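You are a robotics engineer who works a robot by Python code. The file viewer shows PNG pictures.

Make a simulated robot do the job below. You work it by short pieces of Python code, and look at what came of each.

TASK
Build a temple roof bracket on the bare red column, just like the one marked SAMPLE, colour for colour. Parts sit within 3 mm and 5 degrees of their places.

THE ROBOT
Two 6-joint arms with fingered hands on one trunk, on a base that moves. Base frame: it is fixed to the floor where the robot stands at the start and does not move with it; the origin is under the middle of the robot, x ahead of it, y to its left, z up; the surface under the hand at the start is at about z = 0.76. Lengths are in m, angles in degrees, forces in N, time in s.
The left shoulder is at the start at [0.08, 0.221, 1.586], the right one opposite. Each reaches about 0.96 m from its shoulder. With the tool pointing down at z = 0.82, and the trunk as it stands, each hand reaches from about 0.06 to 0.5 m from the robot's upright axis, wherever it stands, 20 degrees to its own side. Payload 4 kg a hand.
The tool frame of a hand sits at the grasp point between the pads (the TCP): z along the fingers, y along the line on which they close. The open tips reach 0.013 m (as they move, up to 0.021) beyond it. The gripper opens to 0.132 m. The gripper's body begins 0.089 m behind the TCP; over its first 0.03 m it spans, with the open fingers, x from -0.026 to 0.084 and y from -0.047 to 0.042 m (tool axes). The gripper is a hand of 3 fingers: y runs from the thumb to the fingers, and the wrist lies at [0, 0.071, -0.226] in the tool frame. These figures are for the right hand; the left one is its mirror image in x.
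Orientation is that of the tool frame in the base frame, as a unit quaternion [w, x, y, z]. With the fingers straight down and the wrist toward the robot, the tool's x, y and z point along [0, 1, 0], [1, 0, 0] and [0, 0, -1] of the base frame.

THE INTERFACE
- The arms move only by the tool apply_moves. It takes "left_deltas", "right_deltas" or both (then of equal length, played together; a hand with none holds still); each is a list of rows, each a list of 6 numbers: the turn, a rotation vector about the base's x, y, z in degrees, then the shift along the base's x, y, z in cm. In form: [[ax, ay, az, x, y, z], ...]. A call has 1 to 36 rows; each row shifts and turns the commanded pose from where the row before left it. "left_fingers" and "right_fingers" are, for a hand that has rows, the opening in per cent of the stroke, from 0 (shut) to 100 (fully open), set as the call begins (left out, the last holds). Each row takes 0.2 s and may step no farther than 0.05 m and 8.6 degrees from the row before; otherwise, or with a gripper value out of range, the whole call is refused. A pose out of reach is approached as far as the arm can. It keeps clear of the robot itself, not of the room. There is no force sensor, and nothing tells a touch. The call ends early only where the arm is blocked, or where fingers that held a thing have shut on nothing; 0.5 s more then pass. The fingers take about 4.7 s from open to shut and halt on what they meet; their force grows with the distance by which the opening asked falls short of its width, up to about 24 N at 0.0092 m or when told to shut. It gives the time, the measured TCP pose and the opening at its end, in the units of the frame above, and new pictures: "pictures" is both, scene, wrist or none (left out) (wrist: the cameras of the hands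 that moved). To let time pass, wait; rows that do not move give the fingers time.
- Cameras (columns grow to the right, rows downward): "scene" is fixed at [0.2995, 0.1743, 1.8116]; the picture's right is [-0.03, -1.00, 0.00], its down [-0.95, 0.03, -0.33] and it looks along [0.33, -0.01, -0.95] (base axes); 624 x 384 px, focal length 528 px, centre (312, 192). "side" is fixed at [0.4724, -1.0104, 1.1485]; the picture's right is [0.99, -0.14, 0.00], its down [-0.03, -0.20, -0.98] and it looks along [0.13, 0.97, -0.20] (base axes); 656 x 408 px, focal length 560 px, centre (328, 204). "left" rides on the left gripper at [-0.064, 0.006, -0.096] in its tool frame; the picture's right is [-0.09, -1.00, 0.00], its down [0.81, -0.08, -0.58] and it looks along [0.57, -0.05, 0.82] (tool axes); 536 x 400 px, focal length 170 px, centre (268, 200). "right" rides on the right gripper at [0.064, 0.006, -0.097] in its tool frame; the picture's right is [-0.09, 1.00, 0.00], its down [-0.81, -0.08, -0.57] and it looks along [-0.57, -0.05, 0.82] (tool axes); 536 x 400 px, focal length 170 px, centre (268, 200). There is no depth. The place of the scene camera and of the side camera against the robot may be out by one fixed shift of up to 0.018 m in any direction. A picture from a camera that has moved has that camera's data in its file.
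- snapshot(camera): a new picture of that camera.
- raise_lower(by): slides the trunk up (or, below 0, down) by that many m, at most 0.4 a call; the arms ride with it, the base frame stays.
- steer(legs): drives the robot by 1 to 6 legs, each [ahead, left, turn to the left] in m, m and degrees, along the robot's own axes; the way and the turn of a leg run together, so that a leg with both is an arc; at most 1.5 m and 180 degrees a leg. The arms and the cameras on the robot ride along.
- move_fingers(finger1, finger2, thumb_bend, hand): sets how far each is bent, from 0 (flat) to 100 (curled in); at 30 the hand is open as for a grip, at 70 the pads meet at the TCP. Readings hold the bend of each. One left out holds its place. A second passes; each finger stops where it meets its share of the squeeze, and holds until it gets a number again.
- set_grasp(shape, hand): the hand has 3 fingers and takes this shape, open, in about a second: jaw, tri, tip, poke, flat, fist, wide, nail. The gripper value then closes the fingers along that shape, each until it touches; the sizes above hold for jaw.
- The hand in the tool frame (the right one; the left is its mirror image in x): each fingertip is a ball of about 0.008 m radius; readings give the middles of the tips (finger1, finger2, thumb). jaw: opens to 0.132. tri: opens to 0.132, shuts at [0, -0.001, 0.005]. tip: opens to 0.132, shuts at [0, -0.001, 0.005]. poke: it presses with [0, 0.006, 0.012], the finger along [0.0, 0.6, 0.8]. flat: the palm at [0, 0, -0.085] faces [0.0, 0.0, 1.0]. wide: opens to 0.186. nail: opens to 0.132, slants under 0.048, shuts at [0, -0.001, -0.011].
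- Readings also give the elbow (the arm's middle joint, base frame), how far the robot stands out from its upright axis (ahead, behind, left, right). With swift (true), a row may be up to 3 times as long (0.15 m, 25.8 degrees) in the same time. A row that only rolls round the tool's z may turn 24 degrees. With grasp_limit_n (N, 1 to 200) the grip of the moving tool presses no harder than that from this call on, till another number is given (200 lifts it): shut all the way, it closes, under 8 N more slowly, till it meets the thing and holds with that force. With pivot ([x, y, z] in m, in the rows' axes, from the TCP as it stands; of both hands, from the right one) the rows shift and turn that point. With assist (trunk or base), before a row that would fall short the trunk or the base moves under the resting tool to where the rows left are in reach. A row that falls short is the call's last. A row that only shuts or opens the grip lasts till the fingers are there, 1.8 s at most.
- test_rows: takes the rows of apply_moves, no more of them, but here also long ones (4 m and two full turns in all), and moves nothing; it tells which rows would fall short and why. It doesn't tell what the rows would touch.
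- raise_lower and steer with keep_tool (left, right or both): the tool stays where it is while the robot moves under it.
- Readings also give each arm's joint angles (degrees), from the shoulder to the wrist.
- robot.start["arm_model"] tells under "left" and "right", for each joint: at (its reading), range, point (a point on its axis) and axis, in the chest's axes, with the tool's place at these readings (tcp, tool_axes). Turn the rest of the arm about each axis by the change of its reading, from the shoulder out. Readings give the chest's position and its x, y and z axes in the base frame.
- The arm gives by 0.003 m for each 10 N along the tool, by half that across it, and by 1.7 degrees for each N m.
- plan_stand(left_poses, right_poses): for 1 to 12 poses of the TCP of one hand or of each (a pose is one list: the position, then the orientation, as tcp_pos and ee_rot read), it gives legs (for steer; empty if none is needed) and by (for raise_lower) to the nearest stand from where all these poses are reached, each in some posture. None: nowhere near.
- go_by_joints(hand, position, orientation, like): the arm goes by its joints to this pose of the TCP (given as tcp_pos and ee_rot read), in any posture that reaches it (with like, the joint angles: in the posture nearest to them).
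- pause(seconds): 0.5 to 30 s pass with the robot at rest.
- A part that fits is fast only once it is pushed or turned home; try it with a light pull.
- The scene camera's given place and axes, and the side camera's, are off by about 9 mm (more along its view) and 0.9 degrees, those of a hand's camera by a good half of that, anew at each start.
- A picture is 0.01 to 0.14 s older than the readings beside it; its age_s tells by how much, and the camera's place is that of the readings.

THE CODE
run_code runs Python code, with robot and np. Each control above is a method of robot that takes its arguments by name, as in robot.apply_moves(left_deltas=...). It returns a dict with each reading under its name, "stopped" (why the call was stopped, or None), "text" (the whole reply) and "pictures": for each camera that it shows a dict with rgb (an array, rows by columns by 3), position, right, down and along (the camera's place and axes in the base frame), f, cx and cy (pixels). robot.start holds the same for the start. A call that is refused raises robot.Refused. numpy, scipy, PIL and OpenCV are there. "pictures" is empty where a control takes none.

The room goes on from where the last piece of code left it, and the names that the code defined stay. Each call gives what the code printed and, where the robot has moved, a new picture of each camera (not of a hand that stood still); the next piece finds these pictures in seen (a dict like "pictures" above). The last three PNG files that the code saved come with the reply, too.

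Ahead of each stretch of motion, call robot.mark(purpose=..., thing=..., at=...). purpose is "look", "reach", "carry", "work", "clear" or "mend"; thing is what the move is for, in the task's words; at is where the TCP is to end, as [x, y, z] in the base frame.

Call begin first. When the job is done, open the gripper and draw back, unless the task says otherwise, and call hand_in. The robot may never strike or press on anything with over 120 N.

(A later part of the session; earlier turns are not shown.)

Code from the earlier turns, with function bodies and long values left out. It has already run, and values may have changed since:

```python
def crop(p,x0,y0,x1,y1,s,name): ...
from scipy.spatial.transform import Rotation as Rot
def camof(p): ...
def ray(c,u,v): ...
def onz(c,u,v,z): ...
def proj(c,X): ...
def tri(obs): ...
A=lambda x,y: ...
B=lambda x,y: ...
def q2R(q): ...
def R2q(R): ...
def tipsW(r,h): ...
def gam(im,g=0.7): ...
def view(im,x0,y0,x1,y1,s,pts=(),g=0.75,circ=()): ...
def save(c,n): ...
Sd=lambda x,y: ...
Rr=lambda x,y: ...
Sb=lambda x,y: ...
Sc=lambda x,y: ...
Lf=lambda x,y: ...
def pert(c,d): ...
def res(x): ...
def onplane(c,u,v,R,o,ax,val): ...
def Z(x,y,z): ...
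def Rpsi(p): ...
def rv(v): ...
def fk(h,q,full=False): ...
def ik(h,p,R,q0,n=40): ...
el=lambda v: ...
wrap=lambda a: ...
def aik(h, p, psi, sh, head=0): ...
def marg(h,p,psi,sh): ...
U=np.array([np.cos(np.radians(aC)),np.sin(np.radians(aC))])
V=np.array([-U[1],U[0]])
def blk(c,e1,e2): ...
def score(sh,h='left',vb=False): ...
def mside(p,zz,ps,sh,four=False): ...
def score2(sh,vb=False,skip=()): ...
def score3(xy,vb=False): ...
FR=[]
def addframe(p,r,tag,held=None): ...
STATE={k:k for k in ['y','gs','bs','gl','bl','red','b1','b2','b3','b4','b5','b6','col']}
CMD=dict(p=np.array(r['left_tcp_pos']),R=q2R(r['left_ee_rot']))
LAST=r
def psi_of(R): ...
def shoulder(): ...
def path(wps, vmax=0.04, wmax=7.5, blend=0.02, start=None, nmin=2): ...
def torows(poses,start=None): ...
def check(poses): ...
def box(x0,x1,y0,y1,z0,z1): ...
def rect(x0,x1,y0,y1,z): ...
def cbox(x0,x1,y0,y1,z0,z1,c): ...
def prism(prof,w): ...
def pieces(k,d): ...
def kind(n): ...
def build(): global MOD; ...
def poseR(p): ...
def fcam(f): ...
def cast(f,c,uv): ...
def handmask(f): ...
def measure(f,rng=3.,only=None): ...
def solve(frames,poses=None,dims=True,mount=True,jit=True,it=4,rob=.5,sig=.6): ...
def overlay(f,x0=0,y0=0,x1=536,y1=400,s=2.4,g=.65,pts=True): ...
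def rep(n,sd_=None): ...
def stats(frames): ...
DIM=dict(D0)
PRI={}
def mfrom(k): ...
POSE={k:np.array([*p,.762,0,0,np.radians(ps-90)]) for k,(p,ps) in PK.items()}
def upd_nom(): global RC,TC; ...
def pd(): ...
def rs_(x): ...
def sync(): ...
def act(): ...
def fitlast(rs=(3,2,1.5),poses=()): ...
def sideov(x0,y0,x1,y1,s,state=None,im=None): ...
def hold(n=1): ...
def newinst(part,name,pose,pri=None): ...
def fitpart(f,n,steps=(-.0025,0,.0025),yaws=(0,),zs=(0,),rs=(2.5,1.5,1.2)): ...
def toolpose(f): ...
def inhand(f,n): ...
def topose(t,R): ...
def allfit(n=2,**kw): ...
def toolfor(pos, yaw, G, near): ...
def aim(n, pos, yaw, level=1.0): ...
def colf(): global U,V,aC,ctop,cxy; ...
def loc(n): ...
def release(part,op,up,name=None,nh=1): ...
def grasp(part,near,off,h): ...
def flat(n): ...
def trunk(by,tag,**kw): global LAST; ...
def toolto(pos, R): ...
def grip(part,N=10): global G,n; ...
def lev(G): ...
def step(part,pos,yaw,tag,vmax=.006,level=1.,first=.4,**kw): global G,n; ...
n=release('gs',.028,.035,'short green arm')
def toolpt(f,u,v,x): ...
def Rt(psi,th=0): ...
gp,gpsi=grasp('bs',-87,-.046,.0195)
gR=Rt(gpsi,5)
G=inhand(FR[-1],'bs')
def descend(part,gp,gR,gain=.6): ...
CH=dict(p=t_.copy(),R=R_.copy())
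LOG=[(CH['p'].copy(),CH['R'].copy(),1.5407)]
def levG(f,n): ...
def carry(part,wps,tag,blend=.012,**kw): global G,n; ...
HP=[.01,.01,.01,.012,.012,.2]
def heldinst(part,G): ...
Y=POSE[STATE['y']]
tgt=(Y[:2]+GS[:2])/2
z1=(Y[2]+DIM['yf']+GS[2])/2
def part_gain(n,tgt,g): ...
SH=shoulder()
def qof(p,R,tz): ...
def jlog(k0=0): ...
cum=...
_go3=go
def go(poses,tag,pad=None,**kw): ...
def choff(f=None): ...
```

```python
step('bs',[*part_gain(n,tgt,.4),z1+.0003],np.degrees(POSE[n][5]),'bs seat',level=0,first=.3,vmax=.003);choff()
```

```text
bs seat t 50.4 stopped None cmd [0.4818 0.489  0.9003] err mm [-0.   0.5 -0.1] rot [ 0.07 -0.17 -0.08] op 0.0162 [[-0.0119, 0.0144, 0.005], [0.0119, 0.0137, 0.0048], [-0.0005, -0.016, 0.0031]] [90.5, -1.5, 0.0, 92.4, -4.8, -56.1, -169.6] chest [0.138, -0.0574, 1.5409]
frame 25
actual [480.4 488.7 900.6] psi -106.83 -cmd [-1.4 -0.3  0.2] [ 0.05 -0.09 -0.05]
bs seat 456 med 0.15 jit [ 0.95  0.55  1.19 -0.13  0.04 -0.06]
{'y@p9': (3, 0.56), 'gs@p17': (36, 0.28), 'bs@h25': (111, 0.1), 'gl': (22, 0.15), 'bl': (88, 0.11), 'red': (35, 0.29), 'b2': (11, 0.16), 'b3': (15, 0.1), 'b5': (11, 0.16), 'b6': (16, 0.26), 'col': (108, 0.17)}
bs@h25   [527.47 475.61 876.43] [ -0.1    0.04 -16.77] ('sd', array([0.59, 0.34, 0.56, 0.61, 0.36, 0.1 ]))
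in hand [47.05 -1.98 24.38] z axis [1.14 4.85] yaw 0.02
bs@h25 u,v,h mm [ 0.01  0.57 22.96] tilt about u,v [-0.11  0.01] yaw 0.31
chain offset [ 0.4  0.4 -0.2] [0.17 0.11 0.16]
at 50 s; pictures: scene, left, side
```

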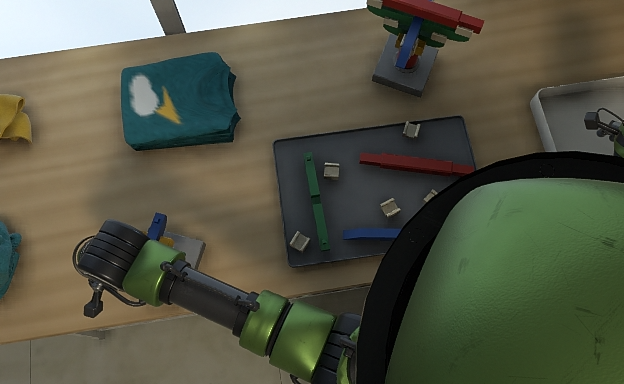

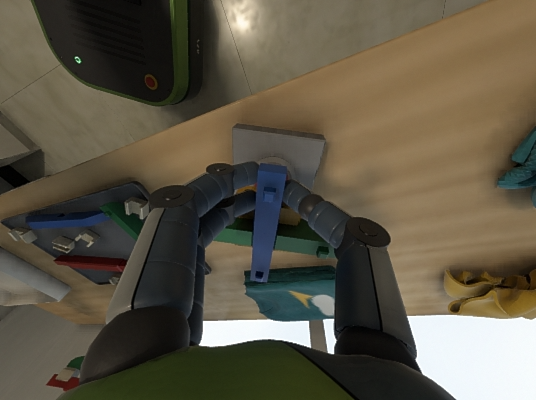

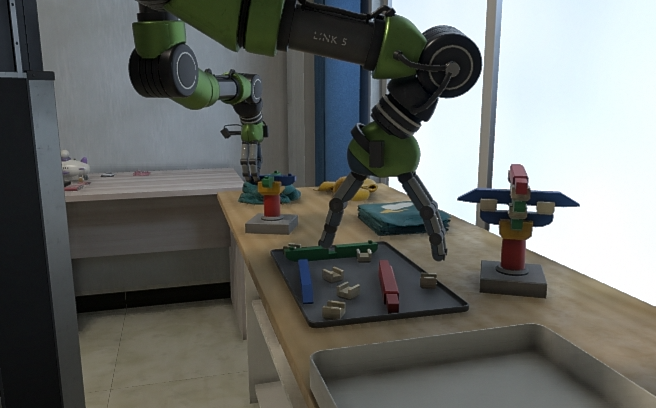

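```python
def reinst(parts):
    out=[]
    for k in parts:
        nn=k+'@p%d'%(len(FR)-1);newinst(k,nn,POSE[STATE[k]]);PRI[nn]=(POSE[nn].copy(),np.array([.0005,.0005,.0003,.002,.002,.015]));out.append(nn)
    return out
n=release('bs',.03,.038,'short blue arm');POSE[n][2:5]=[z1,0,0];PRI[n]=(POSE[n].copy(),np.array(HP))
ns=reinst(['y','gs'])+[n];fitlast(poses=ns)
for k in ns: loc(k)
flat(n);choff()
save(overlay(FR[-1],150,100,400,320,4.8,pts=False),'a.png')
zs=[1.46,1.48,1.50,1.52,1.54,1.56,1.586]
def row(name,p,zz,R):
    s=name.ljust(12)
    for zc in zs:
        a=aik('left',np.array([*p,zz[0]]),R,np.array([*SH[:2],zc]),-26);b=aik('left',np.array([*p,zz[1]]),R,np.array([*SH[:2],zc]),-26)
        s+=' | '+('      -       ' if a is None else '%.3f %4.0f %4.0f'%(a['D'],b['q'][5],b['q'][6]))
    print(s)
print(zs)
for k,near in [('b1',0),('b1',-180),('b2',-120),('b3',-150),('b4',-110),('b5',-40),('b5',140),('b6',-120),('gl',-80),('bl',-180),('red',-190)]:
    g_,ps_=grasp(k,near,0,.014);row(k+' %d'%ps_,g_[:2],(.78,.81),Rt(ps_,4))
for k,p,z,ps_ in [('bb+',cxy+.05*U,.921,-107),('bb-',cxy-.05*U,.921,-107),('bg+',cxy+.05*V,.921,-17),('bg-',cxy-.05*V,.921,-17),('gl',cxy+.026*V,.94,-17),('bt+',cxy+.09*V,.961,-17),('bt-',cxy-.09*V,.961,-17),('red',cxy,.976,-17)]: row(k,p,(z,z+.03),Rt(ps_,4))
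```

```text
open t 51.7 stopped None cmd [0.4804 0.4887 0.9006] err mm [ 1.8  1.3 -0.1] rot [ 0.02 -0.08  0.09] op 0.0307 [[-0.0124, 0.0229, 0.0054], [0.0117, 0.0232, 0.0052], [-0.0002, -0.0232, 0.0037]] [90.5, -1.4, 0.0, 92.3, -4.8, -56.1, -169.5] chest [0.1379, -0.0574, 1.5409]
above bs t 53.0 stopped None cmd [0.4804 0.4887 0.9386] err mm [1.9 0.5 1.9] rot [ 0.   -0.19  0.09] op 0.0311 [[-0.0124, 0.0229, 0.0054], [0.0117, 0.0232, 0.0052], [0.0002, -0.0238, 0.0036]] [90.6, -1.8, 0.0, 99.3, -4.5, -62.7, -170.3] chest [0.1379, -0.0573, 1.5409]
frame 26
actual [482.1 489.1 939.2] psi -106.72 -cmd [1.6 0.5 0.7] [-0.04 -0.12  0.11]
above bs 406 med 0.14 jit [ 0.13  0.04 -0.62  0.04  0.03  0.02]
{'y@p26': (25, 0.1), 'gs@p26': (24, 0.13), 'bs@p26': (111, 0.11), 'gl': (8, 0.13), 'bl': (80, 0.13), 'red': (26, 0.25), 'b3': (11, 0.15), 'b5': (9, 0.26), 'b6': (14, 0.18), 'col': (98, 0.14)}
y@p26    [527.24 475.11 853.93] [  -0.06   -0.   -107.27] ('sd', array([0.3 , 0.37, 0.28, 0.11, 0.11, 0.5 ]))
gs@p26   [527.72 475.23 876.25] [ 0.03 -0.02 73.06] ('sd', array([0.35, 0.49, 0.28, 0.11, 0.11, 0.43]))
bs@p26   [528.38 475.75 875.65] [ -0.1   -0.12 -17.31] ('sd', array([0.55, 0.37, 0.82, 0.63, 0.45, 0.11]))
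y@p26 u,v,h mm [-0.06  0.03  0.46] tilt about u,v [-0.06 -0.02] yaw -0.19
gs@p26 u,v,h mm [ 0.36  0.28 22.78] tilt about u,v [ 0.04 -0.01] yaw 0.14
bs@p26 u,v,h mm [ 0.84  0.97 22.18] tilt about u,v [-0.06 -0.15] yaw -0.24
chain offset [0.2 0.5 1.5] [0.2  0.15 0.19]
[1.46, 1.48, 1.5, 1.52, 1.54, 1.56, 1.586]
b1 -6        | 0.647 -121  -12 | 0.661 -117  -11 | 0.676 -113  -11 | 0.690 -109  -10 | 0.705 -104  -10 | 0.720  -99   -9 |       -       
b1 -186      | 0.575  -54  163 | 0.591  -51  163 | 0.607  -47  162 | 0.623  -44  161 | 0.639  -40  160 | 0.656  -37  159 | 0.678  -32  156
b2 -123      | 0.509  -61 -130 | 0.527  -59 -128 | 0.545  -56 -126 | 0.563  -53 -124 | 0.581  -50 -122 | 0.599  -47 -120 | 0.623  -44 -116
b3 -154      | 0.538  -65 -127 | 0.554  -62 -125 | 0.572  -59 -123 | 0.589  -56 -121 | 0.606  -53 -119 | 0.624  -50 -117 | 0.647  -46 -113
b4 -109      | 0.685  -84  -83 | 0.698  -81  -80 | 0.712  -77  -77 |       -        |       -        |       -        |       -       
b5 -43       | 0.624 -122  -18 | 0.638 -118  -17 | 0.653 -115  -17 | 0.668 -111  -16 | 0.684 -107  -15 | 0.699 -102  -14 | 0.720  -95  -13
b5 136       | 0.557  -56  155 | 0.573  -52  154 | 0.589  -49  153 | 0.606  -46  152 | 0.623  -42  150 | 0.640  -39  148 | 0.663  -34  145
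b6 -116      | 0.609 -100  -72 | 0.624  -98  -70 | 0.639  -95  -68 | 0.654  -91  -66 | 0.670  -88  -64 | 0.686  -85  -61 | 0.707  -79  -58
gl -81       | 0.572  -93  -85 | 0.588  -90  -83 | 0.604  -87  -81 | 0.620  -84  -79 | 0.637  -81  -77 | 0.653  -78  -74 | 0.675  -74  -71
bl -182      | 0.506  -53 -155 | 0.524  -50 -154 | 0.542  -47 -153 | 0.560  -44 -152 | 0.578  -40 -151 | 0.597  -37 -149 | 0.621  -33 -146
red -189     | 0.595  -53 -167 | 0.610  -50 -166 | 0.625  -46 -166 | 0.641  -43 -165 | 0.657  -39 -164 | 0.673  -35 -163 | 0.695  -30 -160
bb+          | 0.503  -79 -158 | 0.516  -75 -157 | 0.529  -72 -156 | 0.542  -69 -155 | 0.556  -66 -154 | 0.570  -63 -153 | 0.589  -58 -152
bb-          | 0.481  -77 -171 | 0.494  -74 -171 | 0.508  -70 -171 | 0.522  -67 -170 | 0.536  -64 -170 | 0.551  -60 -169 | 0.570  -56 -169
bg+          | 0.585 -115  -85 | 0.596 -112  -83 | 0.607 -110  -81 | 0.619 -107  -79 | 0.631 -104  -76 | 0.643 -102  -74 | 0.660  -98  -72
bg-          | 0.508 -121  -84 | 0.520 -119  -82 | 0.533 -116  -79 | 0.547 -114  -77 | 0.560 -111  -75 | 0.574 -108  -73 | 0.593 -104  -71
gl           | 0.555 -119  -87 | 0.566 -117  -85 | 0.577 -114  -83 | 0.589 -111  -81 | 0.601 -109  -79 | 0.614 -106  -77 | 0.631 -102  -74
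bt+          | 0.598 -116  -88 | 0.607 -114  -86 | 0.617 -112  -84 | 0.627 -109  -82 | 0.638 -106  -80 | 0.649 -104  -78 | 0.664 -100  -75
bt-          | 0.455 -129  -88 | 0.467 -126  -85 | 0.480 -124  -83 | 0.493 -121  -80 | 0.507 -118  -78 | 0.520 -116  -76 | 0.539 -112  -73
red          | 0.516 -125  -91 | 0.526 -123  -89 | 0.537 -120  -87 | 0.548 -118  -84 | 0.560 -115  -82 | 0.572 -113  -80 | 0.589 -109  -77
at 53 s; pictures: scene, left, side, a.png
```

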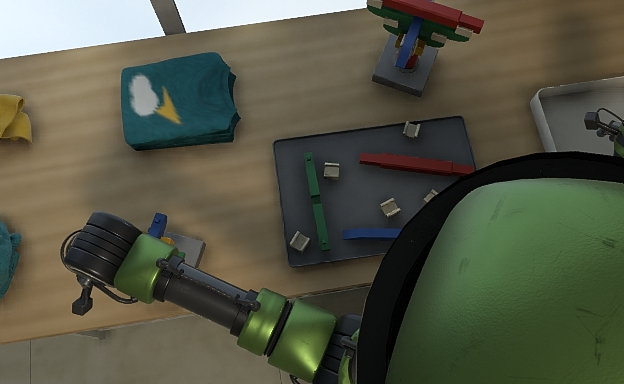

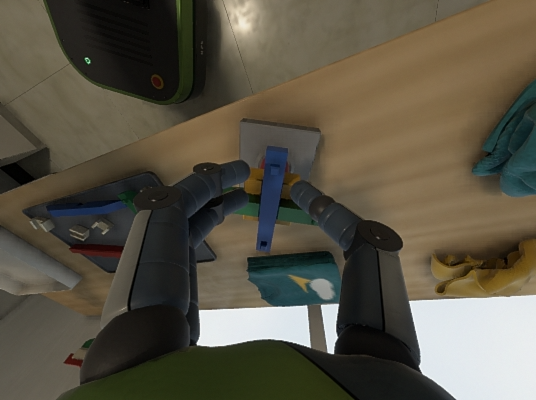

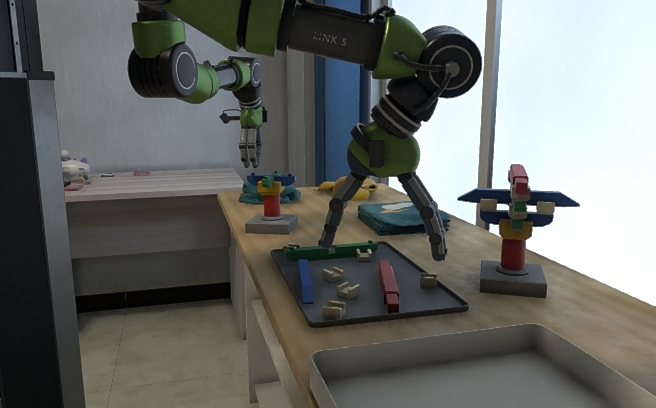

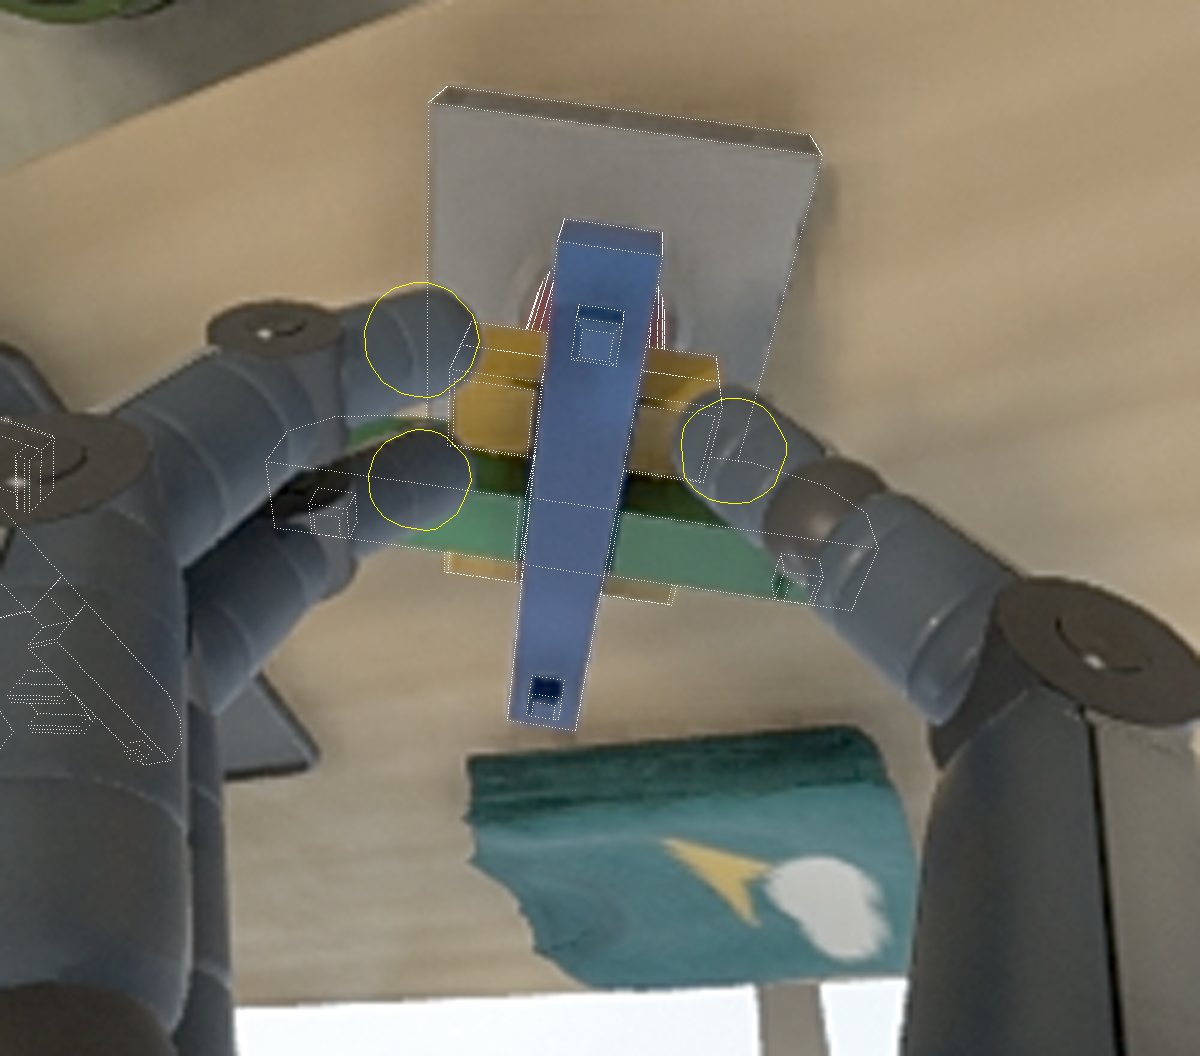

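```python
sd_=allfit(1)
for k in ns: loc(k)
OFF=dict(p=np.array([.0003,.0002,.0005]),w=np.radians([.2,.13,.12]))
def upoff(k):
    f=FR[-1];t,R=toolpose(f);p,Rc,_=LOG[f['log']];choff()
    OFF['p']+=k*(t-p-OFF['p']);OFF['w']+=k*(Rot.from_matrix(R@Rc.T).as_rotvec()-OFF['w'])
def sync():
    upd_nom();CMD['p']=CH['p']+OFF['p'];CMD['R']=rv(OFF['w'])@CH['R']
def toolto(pos,R):
    sync();return np.array(pos),(Rpsi(R) if np.isscalar(R) else R)
def aim(n,pos,yaw,level=1.):
    f=FR[-1];t,R=toolpose(f);p=POSE[n];dy=np.radians((yaw-np.degrees(p[5])+45)%90-45)
    dR=rv([0,0,dy])@rv([-p[3]*level,-p[4]*level,0]);sync();return np.array(pos)+dR@(t-p[:3]),dR@R
def descend(part,gp,gR):
    sync();go(path([(gp+[0,0,.6*(CMD['p'][2]-gp[2])],gR),(gp,gR)],vmax=.012,blend=.003),'at '+part);fitlast();inhand(FR[-1],STATE[part]);print('off',(toolpose(FR[-1])[0]-gp)*1e3);upoff(.6)
def reach(part,wps,op,blend=.012,**kw):
    sync();ps=path(wps,blend=blend);tr=robot.test_rows(left_deltas=torows(ps+[(gp,gR)]))['text']
    if not tr.startswith('every'): print(tr);check(ps);raise Exception('reach')
    go(ps,'hover '+part,op=op,**kw);act();fitlast();fitlast(rs=(1.5,1.3),poses=[STATE[part]]);upoff(.4)
gp,gpsi=grasp('b1',0,0,.0155);gR=Rt(gpsi,2.5);sync()
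wps=[((.55,.41,.945),Rt(-72,4)),((.665,.23,.85),Rt(-25,3)),(gp+[0,.003,.045],gR),(gp+[0,0,.028],gR)]
ps=path(wps,blend=.012);check(ps+[(gp,gR)]);N=len(ps)
shR=np.array(LAST['chest position'])+np.array(LAST['chest axes']).T@[0.0752,-0.2233,0]
pr=np.array(LAST['right_tcp_pos']);w=np.ones(N);w[[0,-1]]=.5;ang=np.r_[0,np.cumsum(w)/w.sum()*-65]
PR=[shR+rv([0,0,np.radians(a)])@(pr-shR) for a in ang]
rr=[[0.,0.,float(ang[i+1]-ang[i]),*map(float,(PR[i+1]-PR[i])*100)] for i in range(N)]
print(N,PR[-1],robot.test_rows(right_deltas=rr)['text'])
```

```text
y@p26 u,v,h mm [0.03 0.17 0.52] tilt about u,v [-0.06 -0.02] yaw -0.22
gs@p26 u,v,h mm [ 0.46  0.46 22.84] tilt about u,v [ 0.04 -0.01] yaw 0.13
bs@p26 u,v,h mm [ 0.79  1.03 22.37] tilt about u,v [-0.   -0.01] yaw -0.27
[0.4892 0.4806 0.9393] -103.0 (np.float64(0.523), array([  88.,   -2.,    0.,   99.,   -9.,  -63., -163.]))
[0.5024 0.4653 0.9406] -96.3 (np.float64(0.518), array([  84.,   -3.,    0.,  100.,  -16.,  -66., -151.]))
[0.5171 0.4482 0.9419] -88.8 (np.float64(0.516), array([  79.,   -3.,    0.,  101.,  -22.,  -70., -139.]))
[0.5318 0.4311 0.9433] -81.3 (np.float64(0.515), array([  75.,   -3.,    0.,  101.,  -27.,  -75., -128.]))
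[0.5466 0.4139 0.9446] -73.8 (np.float64(0.517), array([  70.,   -3.,    0.,  101.,  -32.,  -81., -118.]))
[0.564  0.388  0.9334] -66.3 (np.float64(0.527), array([  65.,   -2.,    0.,   98.,  -35.,  -86., -106.]))
[0.5824 0.3593 0.9183] -58.8 (np.float64(0.542), array([ 59.,  -2.,   0.,  95., -36., -92., -94.]))
[0.6007 0.3306 0.9031] -51.3 (np.float64(0.559), array([ 54.,  -0.,   0.,  91., -36., -97., -82.]))
[0.6191 0.3019 0.888 ] -43.8 (np.float64(0.578), array([  49.,    2.,    0.,   86.,  -34., -102.,  -70.]))
[0.6374 0.2732 0.8728] -36.3 (np.float64(0.598), array([  45.,    5.,    0.,   80.,  -31., -106.,  -58.]))
[0.6557 0.2445 0.8577] -28.8 (np.float64(0.62), array([  41.,    8.,    0.,   74.,  -26., -108.,  -46.]))
[0.6741 0.2131 0.8455] -21.3 (np.float64(0.64), array([  37.,   11.,    0.,   67.,  -20., -110.,  -34.]))
[0.6924 0.1789 0.8363] -13.8 (np.float64(0.658), array([  33.,   15.,    0.,   60.,  -13., -110.,  -22.]))
[0.708  0.1496 0.8264] -7.5 (np.float64(0.676), array([  30.,   18.,    0.,   53.,   -8., -108.,  -12.]))
[0.7102 0.1428 0.8104] -6.5 (np.float64(0.689), array([  30.,   21.,    0.,   47.,   -6., -105.,  -10.]))
[0.7102 0.1428 0.7824] -6.5 (np.float64(0.709), array([ 30.,  26.,   0.,  33.,  -6., -96.,  -9.]))
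every row is in reach
left fingertips at the last pose, as now bent (base frame): [[0.731, 0.128, 0.779], [0.735, 0.152, 0.779], [0.687, 0.145, 0.778]]
15 [ 0.304  -0.7829  0.9371] every row is in reach
right fingertips at the last pose, as now bent (base frame): [[0.313, -0.857, 0.933], [0.289, -0.857, 0.933], [0.303, -0.708, 0.934]]
at 53 s; pictures: scene, side
```

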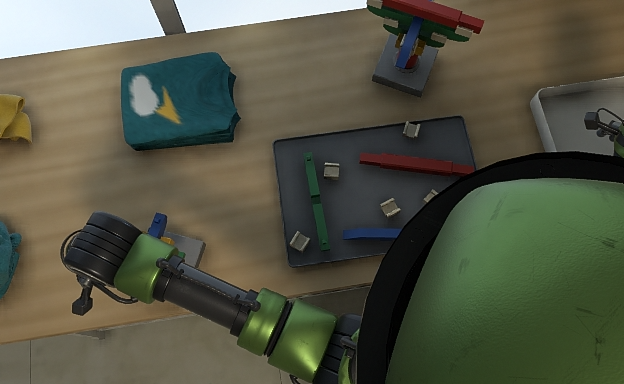

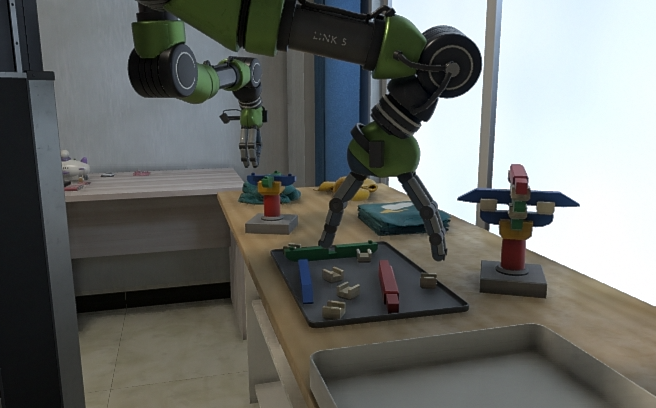

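```python
robot.mark(purpose="reach",thing="small cream block",at=[float(v) for v in gp])
reach('b1',wps,.04,right=rr)
save(overlay(FR[-1],150,60,400,280,4.8,pts=False),'a.png')
print(LAST['right_tcp_pos'])
```

```text
hover b1 t 57.3 stopped None cmd [0.7102 0.1428 0.8104] err mm [-0.   1.6  0.1] rot [ 0.21 -0.19  0.07] op 0.0412 [[-0.0125, 0.0282, 0.005], [0.0116, 0.0285, 0.0054], [-0.0005, -0.0296, 0.0031]] [29.7, 19.4, 0.0, 49.3, -6.6, -105.4, -10.0] chest [0.138, -0.06, 1.5412]
frame 27
actual [710.5 143.7 811.2] psi -6.55 -cmd [0.3 0.9 0.8] [ 0.13 -0.14  0.01]
hover b1 525 med 0.12 jit [ 1.31 -0.66  0.44 -0.11 -0.01 -0.07]
{'gl': (204, 0.14), 'bl': (118, 0.07), 'red': (90, 0.12), 'b1': (63, 0.16), 'b2': (35, 0.19), 'b3': (5, 0.16), 'col': (10, 0.08)}
hover b1 521 med 0.11 jit [ 1.29 -0.64  0.45 -0.11 -0.01 -0.07]
{'gl': (203, 0.13), 'bl': (115, 0.07), 'red': (90, 0.13), 'b1': (63, 0.14), 'b2': (35, 0.2), 'b3': (5, 0.16), 'col': (10, 0.09)}
b1       [710.38 142.86 762.37] [ 0.    0.   83.43] ('sd', array([0.17, 0.13, 0.01, 0.01, 0.01, 0.74]))
chain offset [-0.6  1.   0.6] [ 0.08 -0.01  0.19]
[0.3016, -0.7828, 0.936]
at 57 s; pictures: scene, right, left, side, a.png
```

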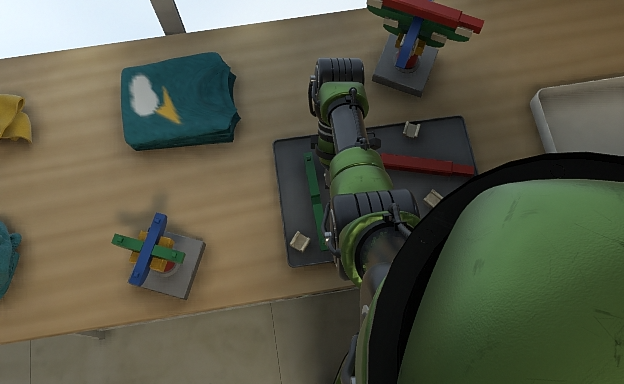

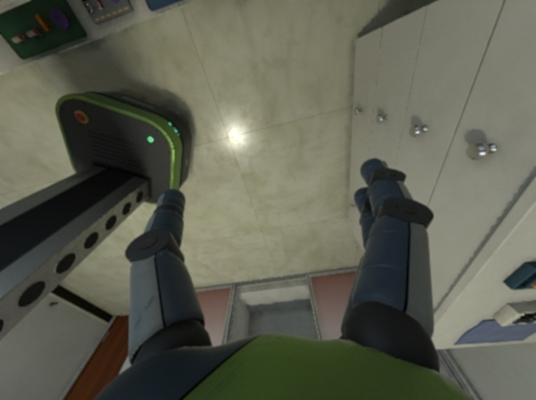

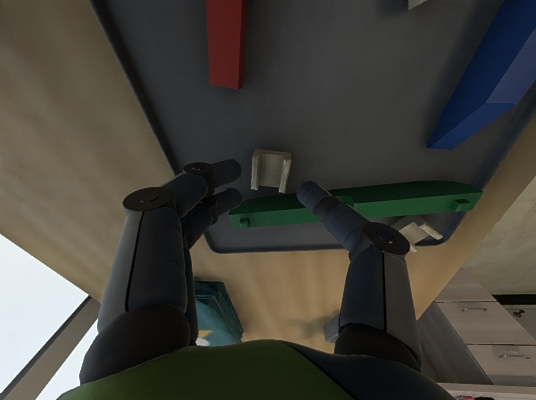

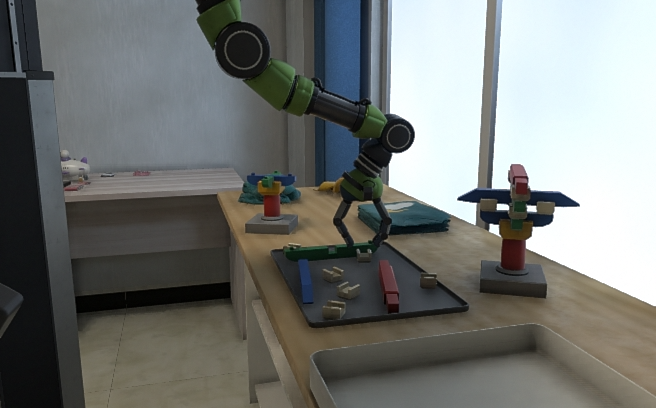

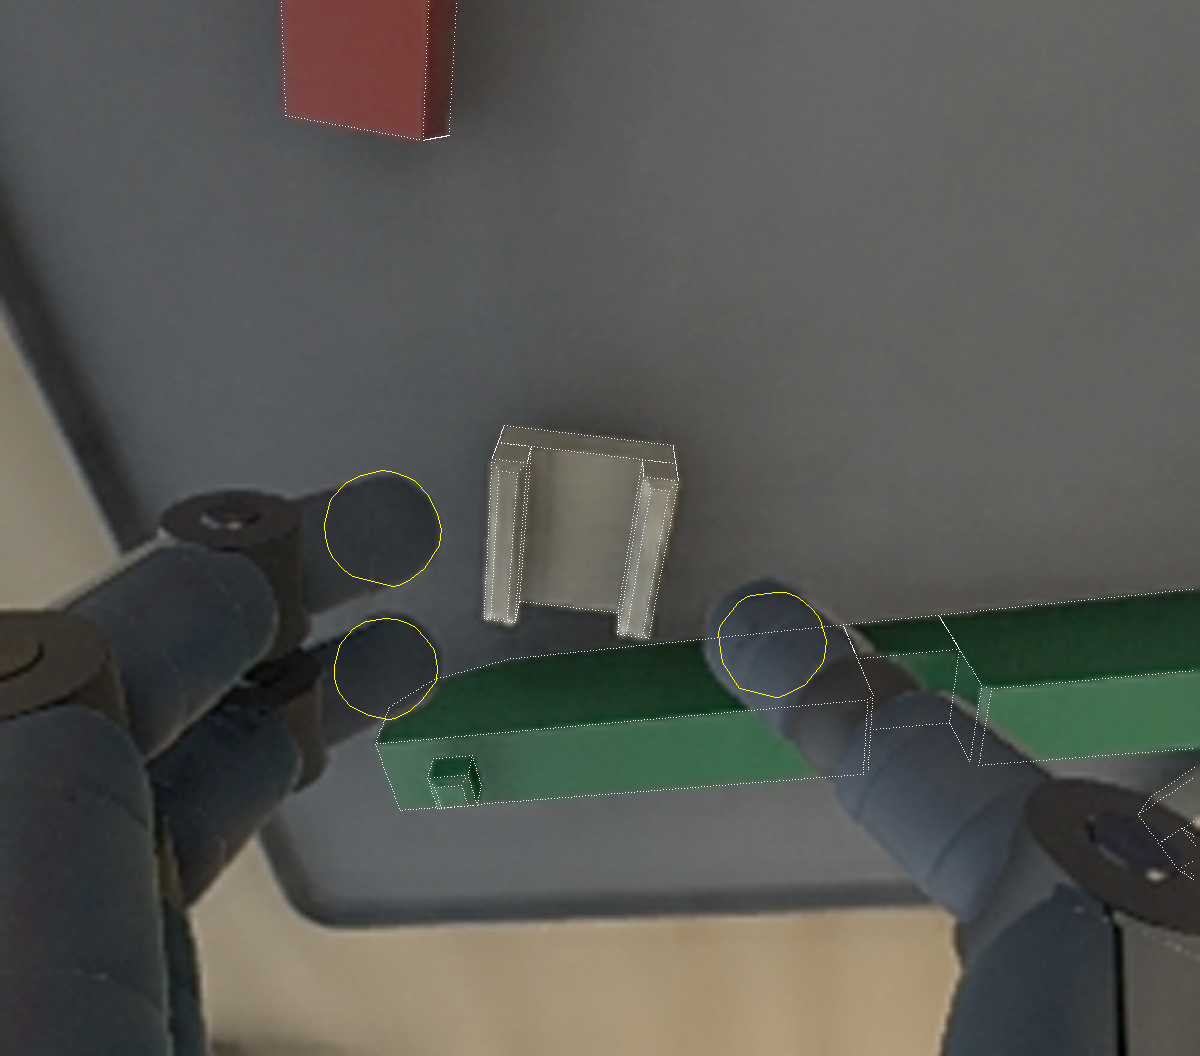

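```python
def pickblock(k,near,h=.0155,N=9):
    global gp,gR
    gp,gpsi=grasp(k,near,.0004,h);gR=Rt(gpsi,2.5);descend(k,gp,gR)
    t,R=toolpose(FR[-1]);e=R.T@(t-gp)
    if abs(e[0])>.0013 or abs(e[2])>.0018 or abs(e[1])>.002: print('NOT closing',e);return
    grip(k,N)
pickblock('b1',0)
save(overlay(FR[-1],190,120,350,250,7,pts=False),'a.png')
```

```text
at b1 t 58.6 stopped None cmd [0.7104 0.1433 0.7824] err mm [1.7 0.2 2.5] rot [-0.25  0.32  0.24] op 0.0412 [[-0.0125, 0.0282, 0.005], [0.0116, 0.0285, 0.0054], [-0.0005, -0.0296, 0.0031]] [29.8, 25.1, 0.0, 34.7, -6.2, -97.1, -9.3] chest [0.1382, -0.0601, 1.5412]
frame 28
at b1 571 med 0.14 jit [ 0.26 -0.25 -0.02 -0.14 -0.04  0.05]
{'gl': (256, 0.13), 'bl': (80, 0.11), 'red': (101, 0.14), 'b1': (80, 0.18), 'b2': (54, 0.15)}
in hand [-0.66 -2.41 21.2 ] z axis [-0.23  2.15] yaw 0.09
off [1.6423 0.1655 1.2773]
chain offset [1.6 0.7 1.8] [-0.04  0.44  0.23]
grip b1 t 60.1 stopped None cmd [0.7114 0.1434 0.7831] err mm [0.7 0.1 1.6] rot [-0.22  0.03  0.18] op 0.0274 [[-0.0116, 0.0214, 0.0052], [0.0126, 0.0198, 0.0055], [-0.0007, -0.0214, 0.0029]] [29.8, 25.1, 0.0, 34.7, -6.2, -97.1, -9.3] chest [0.1382, -0.06, 1.5412]
frame 29
actual [712.2 143.4 783.5] psi -6.41 -cmd [0.8 0.1 0.4] [-0.21  0.14  0.09]
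grip b1 478 med 0.13 jit [ 0.28 -0.23  0.03 -0.14 -0.05  0.03]
{'gl': (242, 0.13), 'bl': (79, 0.11), 'red': (101, 0.14), 'b2': (56, 0.16)}
b1@g29   [711.74 142.39 763.04] [-0.92  0.17 85.36] 
in hand [-1.04 -0.91 20.45] z axis [0.72 2.24] yaw -1.86
at 60 s; pictures: scene, left, side, a.png
```

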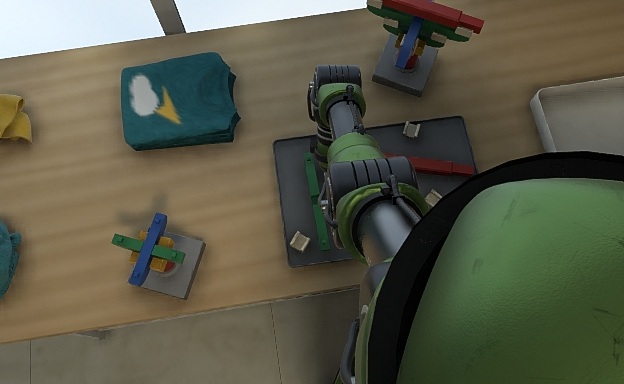

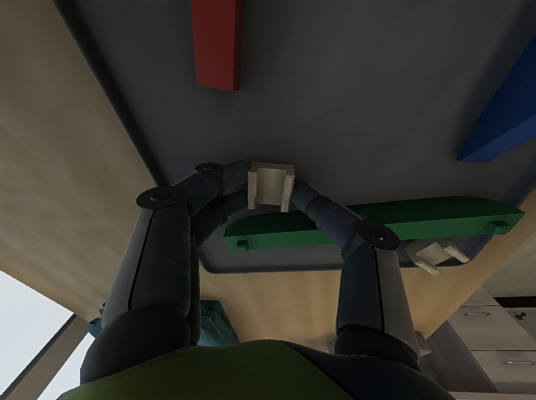

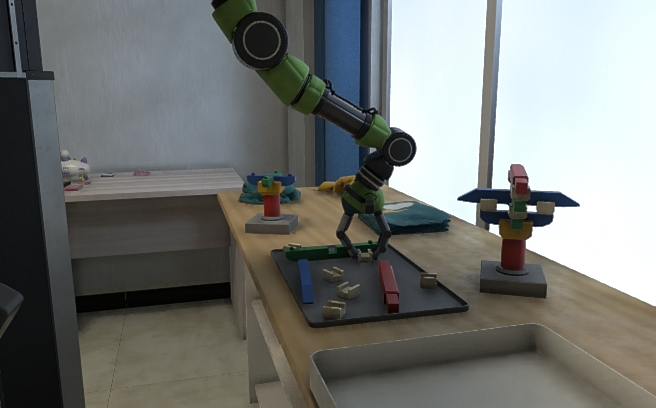

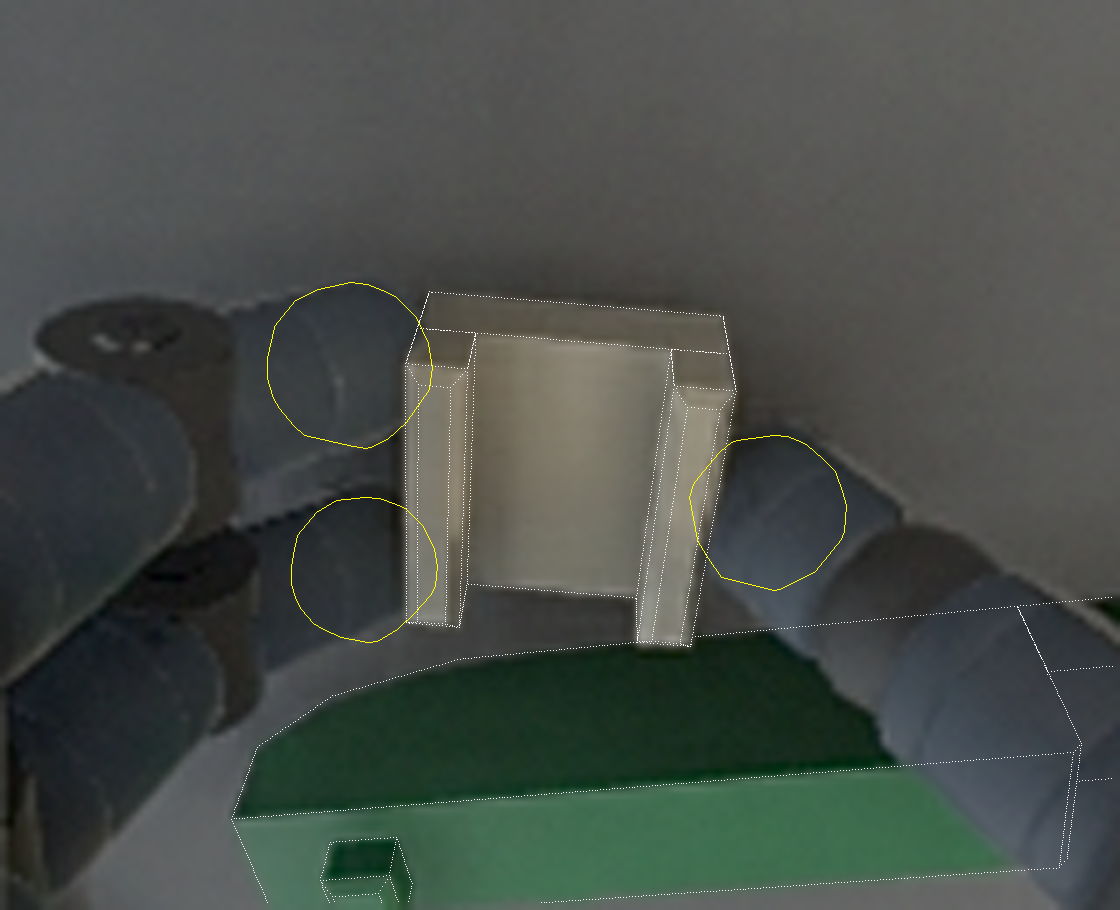

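```python
def peg(arm,d):
    p=POSE[STATE[arm]];ax=poseR(p)[:,0];s=np.sign(ax[:2]@d)*(DIM['pl'] if arm=='gl' else DIM['ps'])
    return p[:3]+ax*s+[0,0,DIM['ah']],np.degrees(p[5])
OFF['p'][:]=[.0003,.0002,.0005];colf()
pg,pyaw=peg('gs',V);tp,tR=toolto(*toolfor(pg+[0,0,.015],pyaw,levG(FR[-1],n),-17))
robot.mark(purpose="carry",thing="small cream block onto the green arm's peg",at=[float(v) for v in tp-[0,0,.015]])
carry('b1',[(CMD['p']+[0,0,.045],CMD['R']),((.66,.26,.875),Rt(-14,2.5)),((.59,.42,.95),tR),(tp+[0,0,.014],tR),(tp,tR)],'b1 over');upoff(.7)
save(overlay(FR[-1],180,0,380,250,4.5,pts=False),'a.png')
```

```text
b1 over t 63.5 stopped None cmd [0.5427 0.5243 0.9376] err mm [ 1.6  0.2 -0.6] rot [-0.01 -0.07  0.07] op 0.0275 [[-0.0116, 0.0214, 0.0052], [0.0126, 0.0198, 0.0055], [-0.0007, -0.0214, 0.0029]] [79.0, 18.9, 0.0, 72.0, -36.3, -101.8, -76.2] chest [0.1387, -0.0595, 1.5407]
frame 30
actual [544.5 524.2 937.1] psi -18.64 -cmd [ 1.7 -0.1 -0.5] [ 0.05 -0.11  0.07]
b1 over 302 med 0.19 jit [-0.22  1.22  0.03  0.13  0.12  0.03]
{'y@p26': (51, 0.17), 'gs@p26': (82, 0.19), 'bs@p26': (91, 0.22), 'col': (78, 0.17)}
b1 over 347 med 0.18 jit [-0.19  1.22 -0.02  0.12  0.11  0.03]
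{'y@p26': (51, 0.18), 'gs@p26': (82, 0.18), 'bs@p26': (91, 0.22), 'b1@h30': (45, 0.14), 'col': (78, 0.16)}
b1@h30   [544.17 524.2  916.43] [-1.06  0.34 72.52] ('sd', array([0.31, 0.61, 1.13, 0.58, 0.66, 0.88]))
in hand [-0.76 -0.93 21.28] z axis [0.85 2.15] yaw -1.16
b1@h30 u,v,h mm [ 1.92 52.1  63.03] tilt about u,v [-1.12  0.01] yaw -0.46
chain offset [2.2 0.9 0.6] [0.05 0.31 0.31]
at 63 s; pictures: scene, left, side, a.png
```

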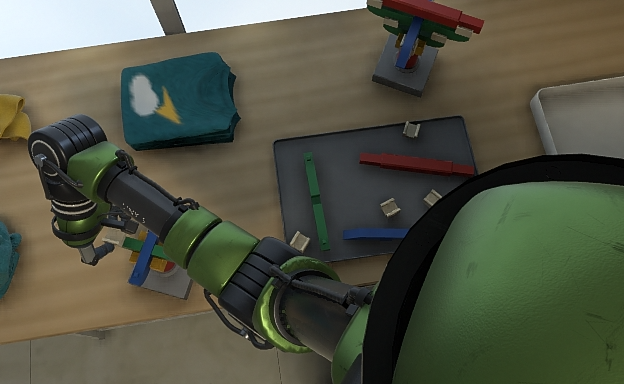

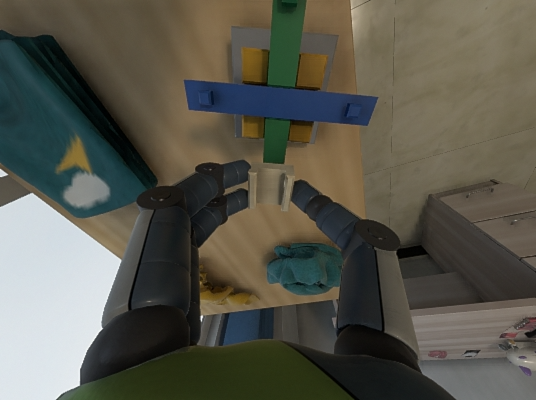

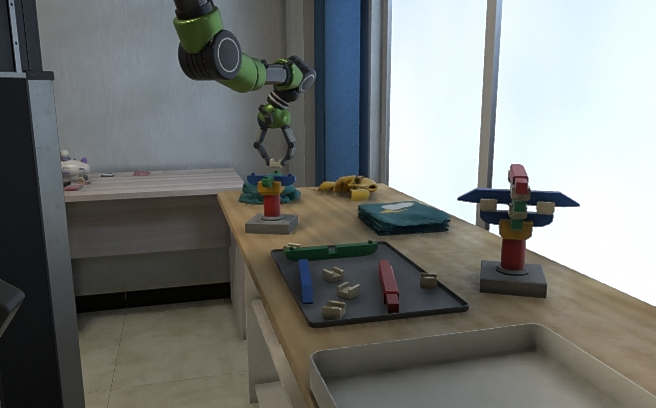

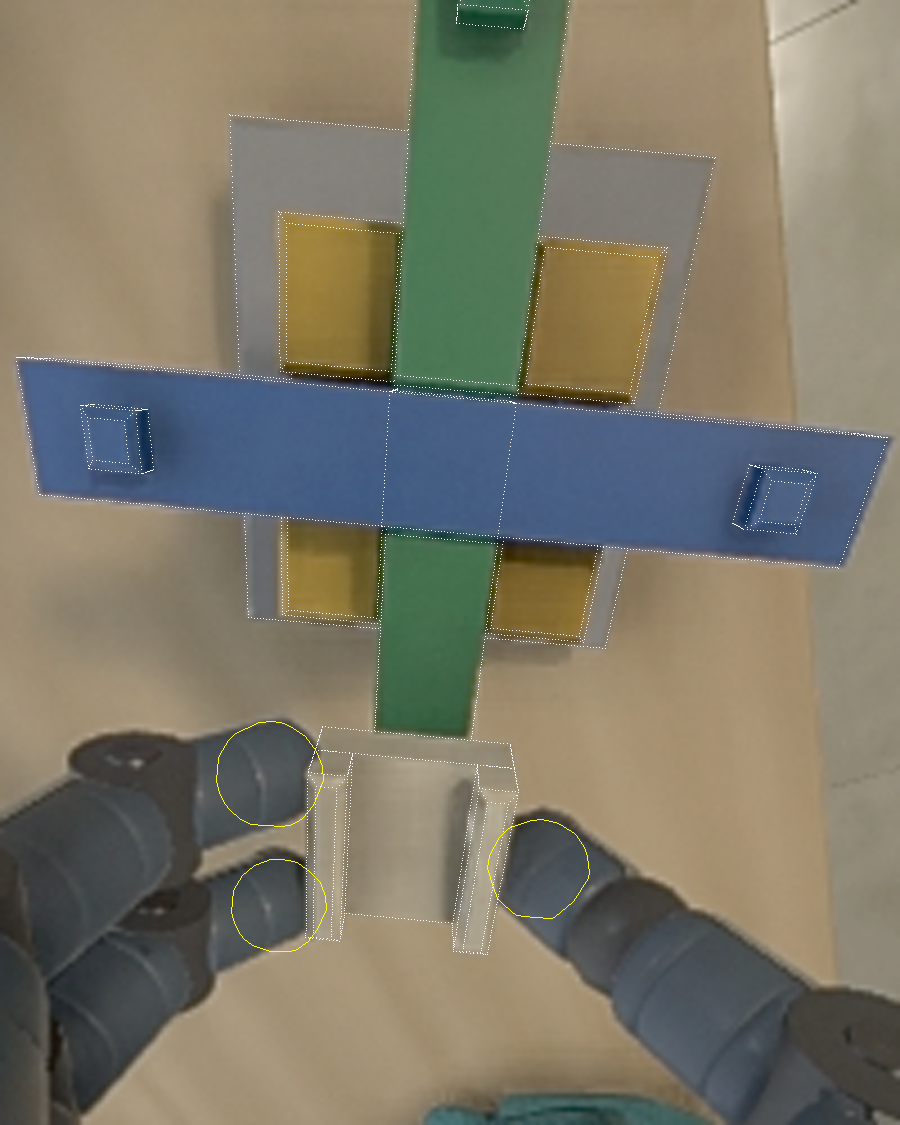

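```python
def observe(part,first=False):
    global G,n
    f=FR[-1];n=heldinst(part,G);f['use']=[v for v in f['state'].values() if v!=n]
    for rg in (3,2,1.5):
        measure(f,rg);solve([f],poses=[],dims=False,mount=False,rob=rg/3);heldinst(part,G)
    del f['use'];small=kind(part)=='b'
    PRI[n]=(POSE[n].copy(),np.array([.0006,.0006,.0004 if first else .001,.01,.01,.03] if small else HP))
    fitpart(f,n,steps=(0,),zs=(0,-.0015) if first and not small else (0,),rs=(2.5,2,1.5) if small or not first else (4,3,2,1.5))
    stats([f]);print({k:(len(o['r']),float(round(np.median(np.abs(o['r'])),2))) for k,o in f['obs'].items() if 'r' in o and ('@' in k or k=='col')})
    G=inhand(f,n);loc(n)
def stats(frames):
    for f in frames:
        r=np.concatenate([o['r'] for o in f['obs'].values() if 'r' in o]+[np.zeros(1)])
        print(f['tag'],len(r),'med',round(np.median(np.abs(r)),2),'jit',np.round(f['jit']*[1e3,1e3,1e3,57,57,57],2))
def step(part,pos,yaw,tag,vmax=.004,level=1.,first=.4,**kw):
    tp,tR=aim(STATE[part],pos,yaw,level)
    mid=tp.copy();mid[2]=CMD['p'][2]+first*(tp[2]-CMD['p'][2])
    k=max(1,int(np.ceil(np.linalg.norm(mid-CMD['p'])/vmax)))
    ps=(path([(mid,tR)],vmax=vmax*1.5,blend=0) if k>1 else [(mid,tR)])
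    k=max(1,int(np.ceil(abs(tp[2]-mid[2])/vmax)));ps+=[(mid+(tp-mid)*(i+1)/k,tR) for i in range(k)]
    go(ps,tag,**kw);observe(part);upoff(.8);d=POSE[n][:3]-pos;print('>> off target u,v,z',np.round(np.array([d[:2]@U,d[:2]@V,d[2]])*1e3,2))
    return d
def carry(part,wps,tag,blend=.012,**kw):
    ps=path(wps,blend=blend);tr=robot.test_rows(left_deltas=torows(ps))['text']
    if not tr.startswith('every'): print(tr);check(ps);raise Exception('reach')
    go(ps,tag,**kw);observe(part,True);upoff(.7)
def grip(part,N=10):
    global G,n
    sync();go(hold(),'grip '+part,op=0,grasp_limit_n=N);upd_nom()
    f=FR[-1];p=POSE[STATE[part]].copy();n=part+'@g%d'%(len(FR)-1);newinst(part,n,p,[.01,.01,.0003,.01,.01,.2])
    f['use']=[v for v in f['state'].values() if v!=n];fitlast();del f['use']
    t,R=toolpose(f);ym=((f['tips'][0,1]+f['tips'][1,1])/2+f['tips'][2,1])/2;POSE[n][:2]+=(R[:,1]*(ym-R[:,1]@(p[:3]+[0,0,.018]-t)))[:2]
    fitpart(f,n,steps=(-.001,0,.001));rep(n);G=inhand(f,n)
def refit(k=8):
    fr=FR[-k:];names_=sorted({v for v in STATE.values() if '@p' in v})
    for f in fr: measure(f,1.3)
    solve(fr,poses=names_+[v for f in fr for v in f['state'].values() if '@h' in v or '@g' in v],dims=False,mount=False)
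    for v in names_: loc(v)
sd_=allfit(1)
for k in ns+[n]: loc(k)
upoff(.5);G=inhand(FR[-1],n)
pg,pyaw=peg('gs',V)
d=step('b1',pg+[0,0,.008],pyaw,'b1 near',level=.5)
```

```text
y@p26 u,v,h mm [0.   0.06 0.51] tilt about u,v [-0.06 -0.02] yaw -0.43
gs@p26 u,v,h mm [ 0.47  0.43 22.7 ] tilt about u,v [ 0.02 -0.01] yaw -0.23
bs@p26 u,v,h mm [ 0.29  0.64 23.  ] tilt about u,v [-0.    0.01] yaw -0.22
b1@h30 u,v,h mm [ 1.8  51.94 62.82] tilt about u,v [-1.07  0.01] yaw -0.5
chain offset [2.1 0.7 0.4] [0.09 0.26 0.25]
in hand [-0.66 -1.   21.3 ] z axis [0.85 2.18] yaw -1.18
b1 near t 64.3 stopped None cmd [0.5429 0.5236 0.9313] err mm [ 0.5 -0.6 -0.1] rot [ 0.06  0.1  -0.25] op 0.0275 [[-0.0116, 0.0214, 0.0052], [0.0126, 0.0198, 0.0055], [-0.0007, -0.0214, 0.0029]] [78.9, 18.2, 0.0, 71.9, -36.5, -100.9, -75.3] chest [0.1387, -0.0595, 1.5407]
frame 31
b1 near 379 med 0.16 jit [ 0.92  0.57 -0.13  0.03  0.07 -0.02]
{'y@p26': (66, 0.14), 'gs@p26': (85, 0.13), 'bs@p26': (150, 0.21), 'col': (77, 0.13)}
in hand [-0.69 -0.94 21.27] z axis [0.94 2.23] yaw -1.04
b1@h31 u,v,h mm [ 0.46 49.49 56.27] tilt about u,v [-0.59  0.27] yaw -0.64
chain offset [ 1.3 -0.3  0.2] [ 0.16  0.47 -0.  ]
>> off target u,v,z [-0.21 -1.09 -0.3 ]
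at 64 s; pictures: scene, left, side
```

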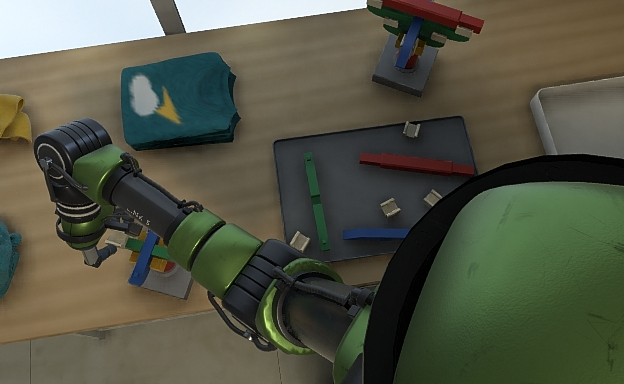

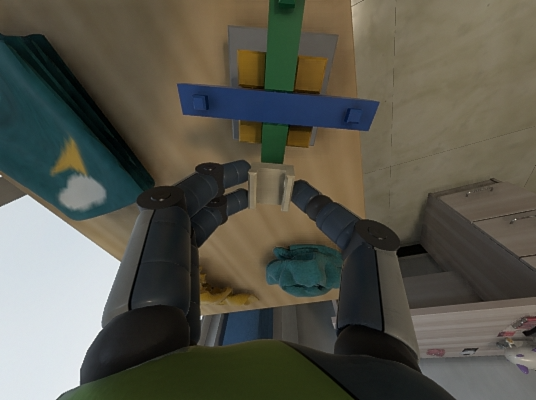

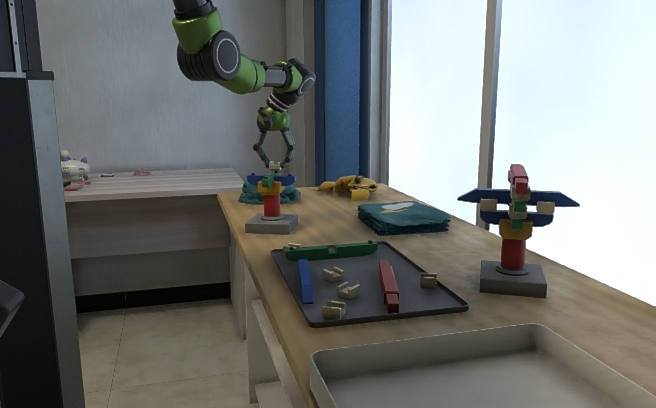

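```python
d=step('b1',pg+[0,0,.0012],pyaw,'b1 down',level=0,first=.03,vmax=.0025)
save(overlay(FR[-1],170,0,390,250,4.5,pts=False),'a.png')
save(sideov(235,140,315,220,12),'b.png')
```

```text
b1 down t 65.6 stopped None cmd [0.543  0.5236 0.9245] err mm [0.2 1.4 2.6] rot [-0.03 -0.5   0.11] op 0.0275 [[-0.0116, 0.0214, 0.0052], [0.0126, 0.0198, 0.0055], [-0.0007, -0.0214, 0.0029]] [79.2, 18.4, 0.0, 70.9, -36.0, -100.1, -74.5] chest [0.1385, -0.0595, 1.5407]
frame 32
b1 down 392 med 0.34 jit [ 0.71 -0.45  1.54 -0.07 -0.24  0.3 ]
{'y@p26': (77, 0.54), 'gs@p26': (79, 0.29), 'bs@p26': (157, 0.38), 'col': (78, 0.27)}
in hand [-0.61 -0.89 20.74] z axis [0.5  2.22] yaw -1.6
b1@h32 u,v,h mm [-0.08 50.84 51.1 ] tilt about u,v [ 0.15 -0.29] yaw 0.03
chain offset [0.5 0.3 1.1] [ 0.28 -0.16 -0.26]
>> off target u,v,z [-0.75  0.26  1.34]
at 66 s; pictures: scene, left, side, a.png, b.png
```

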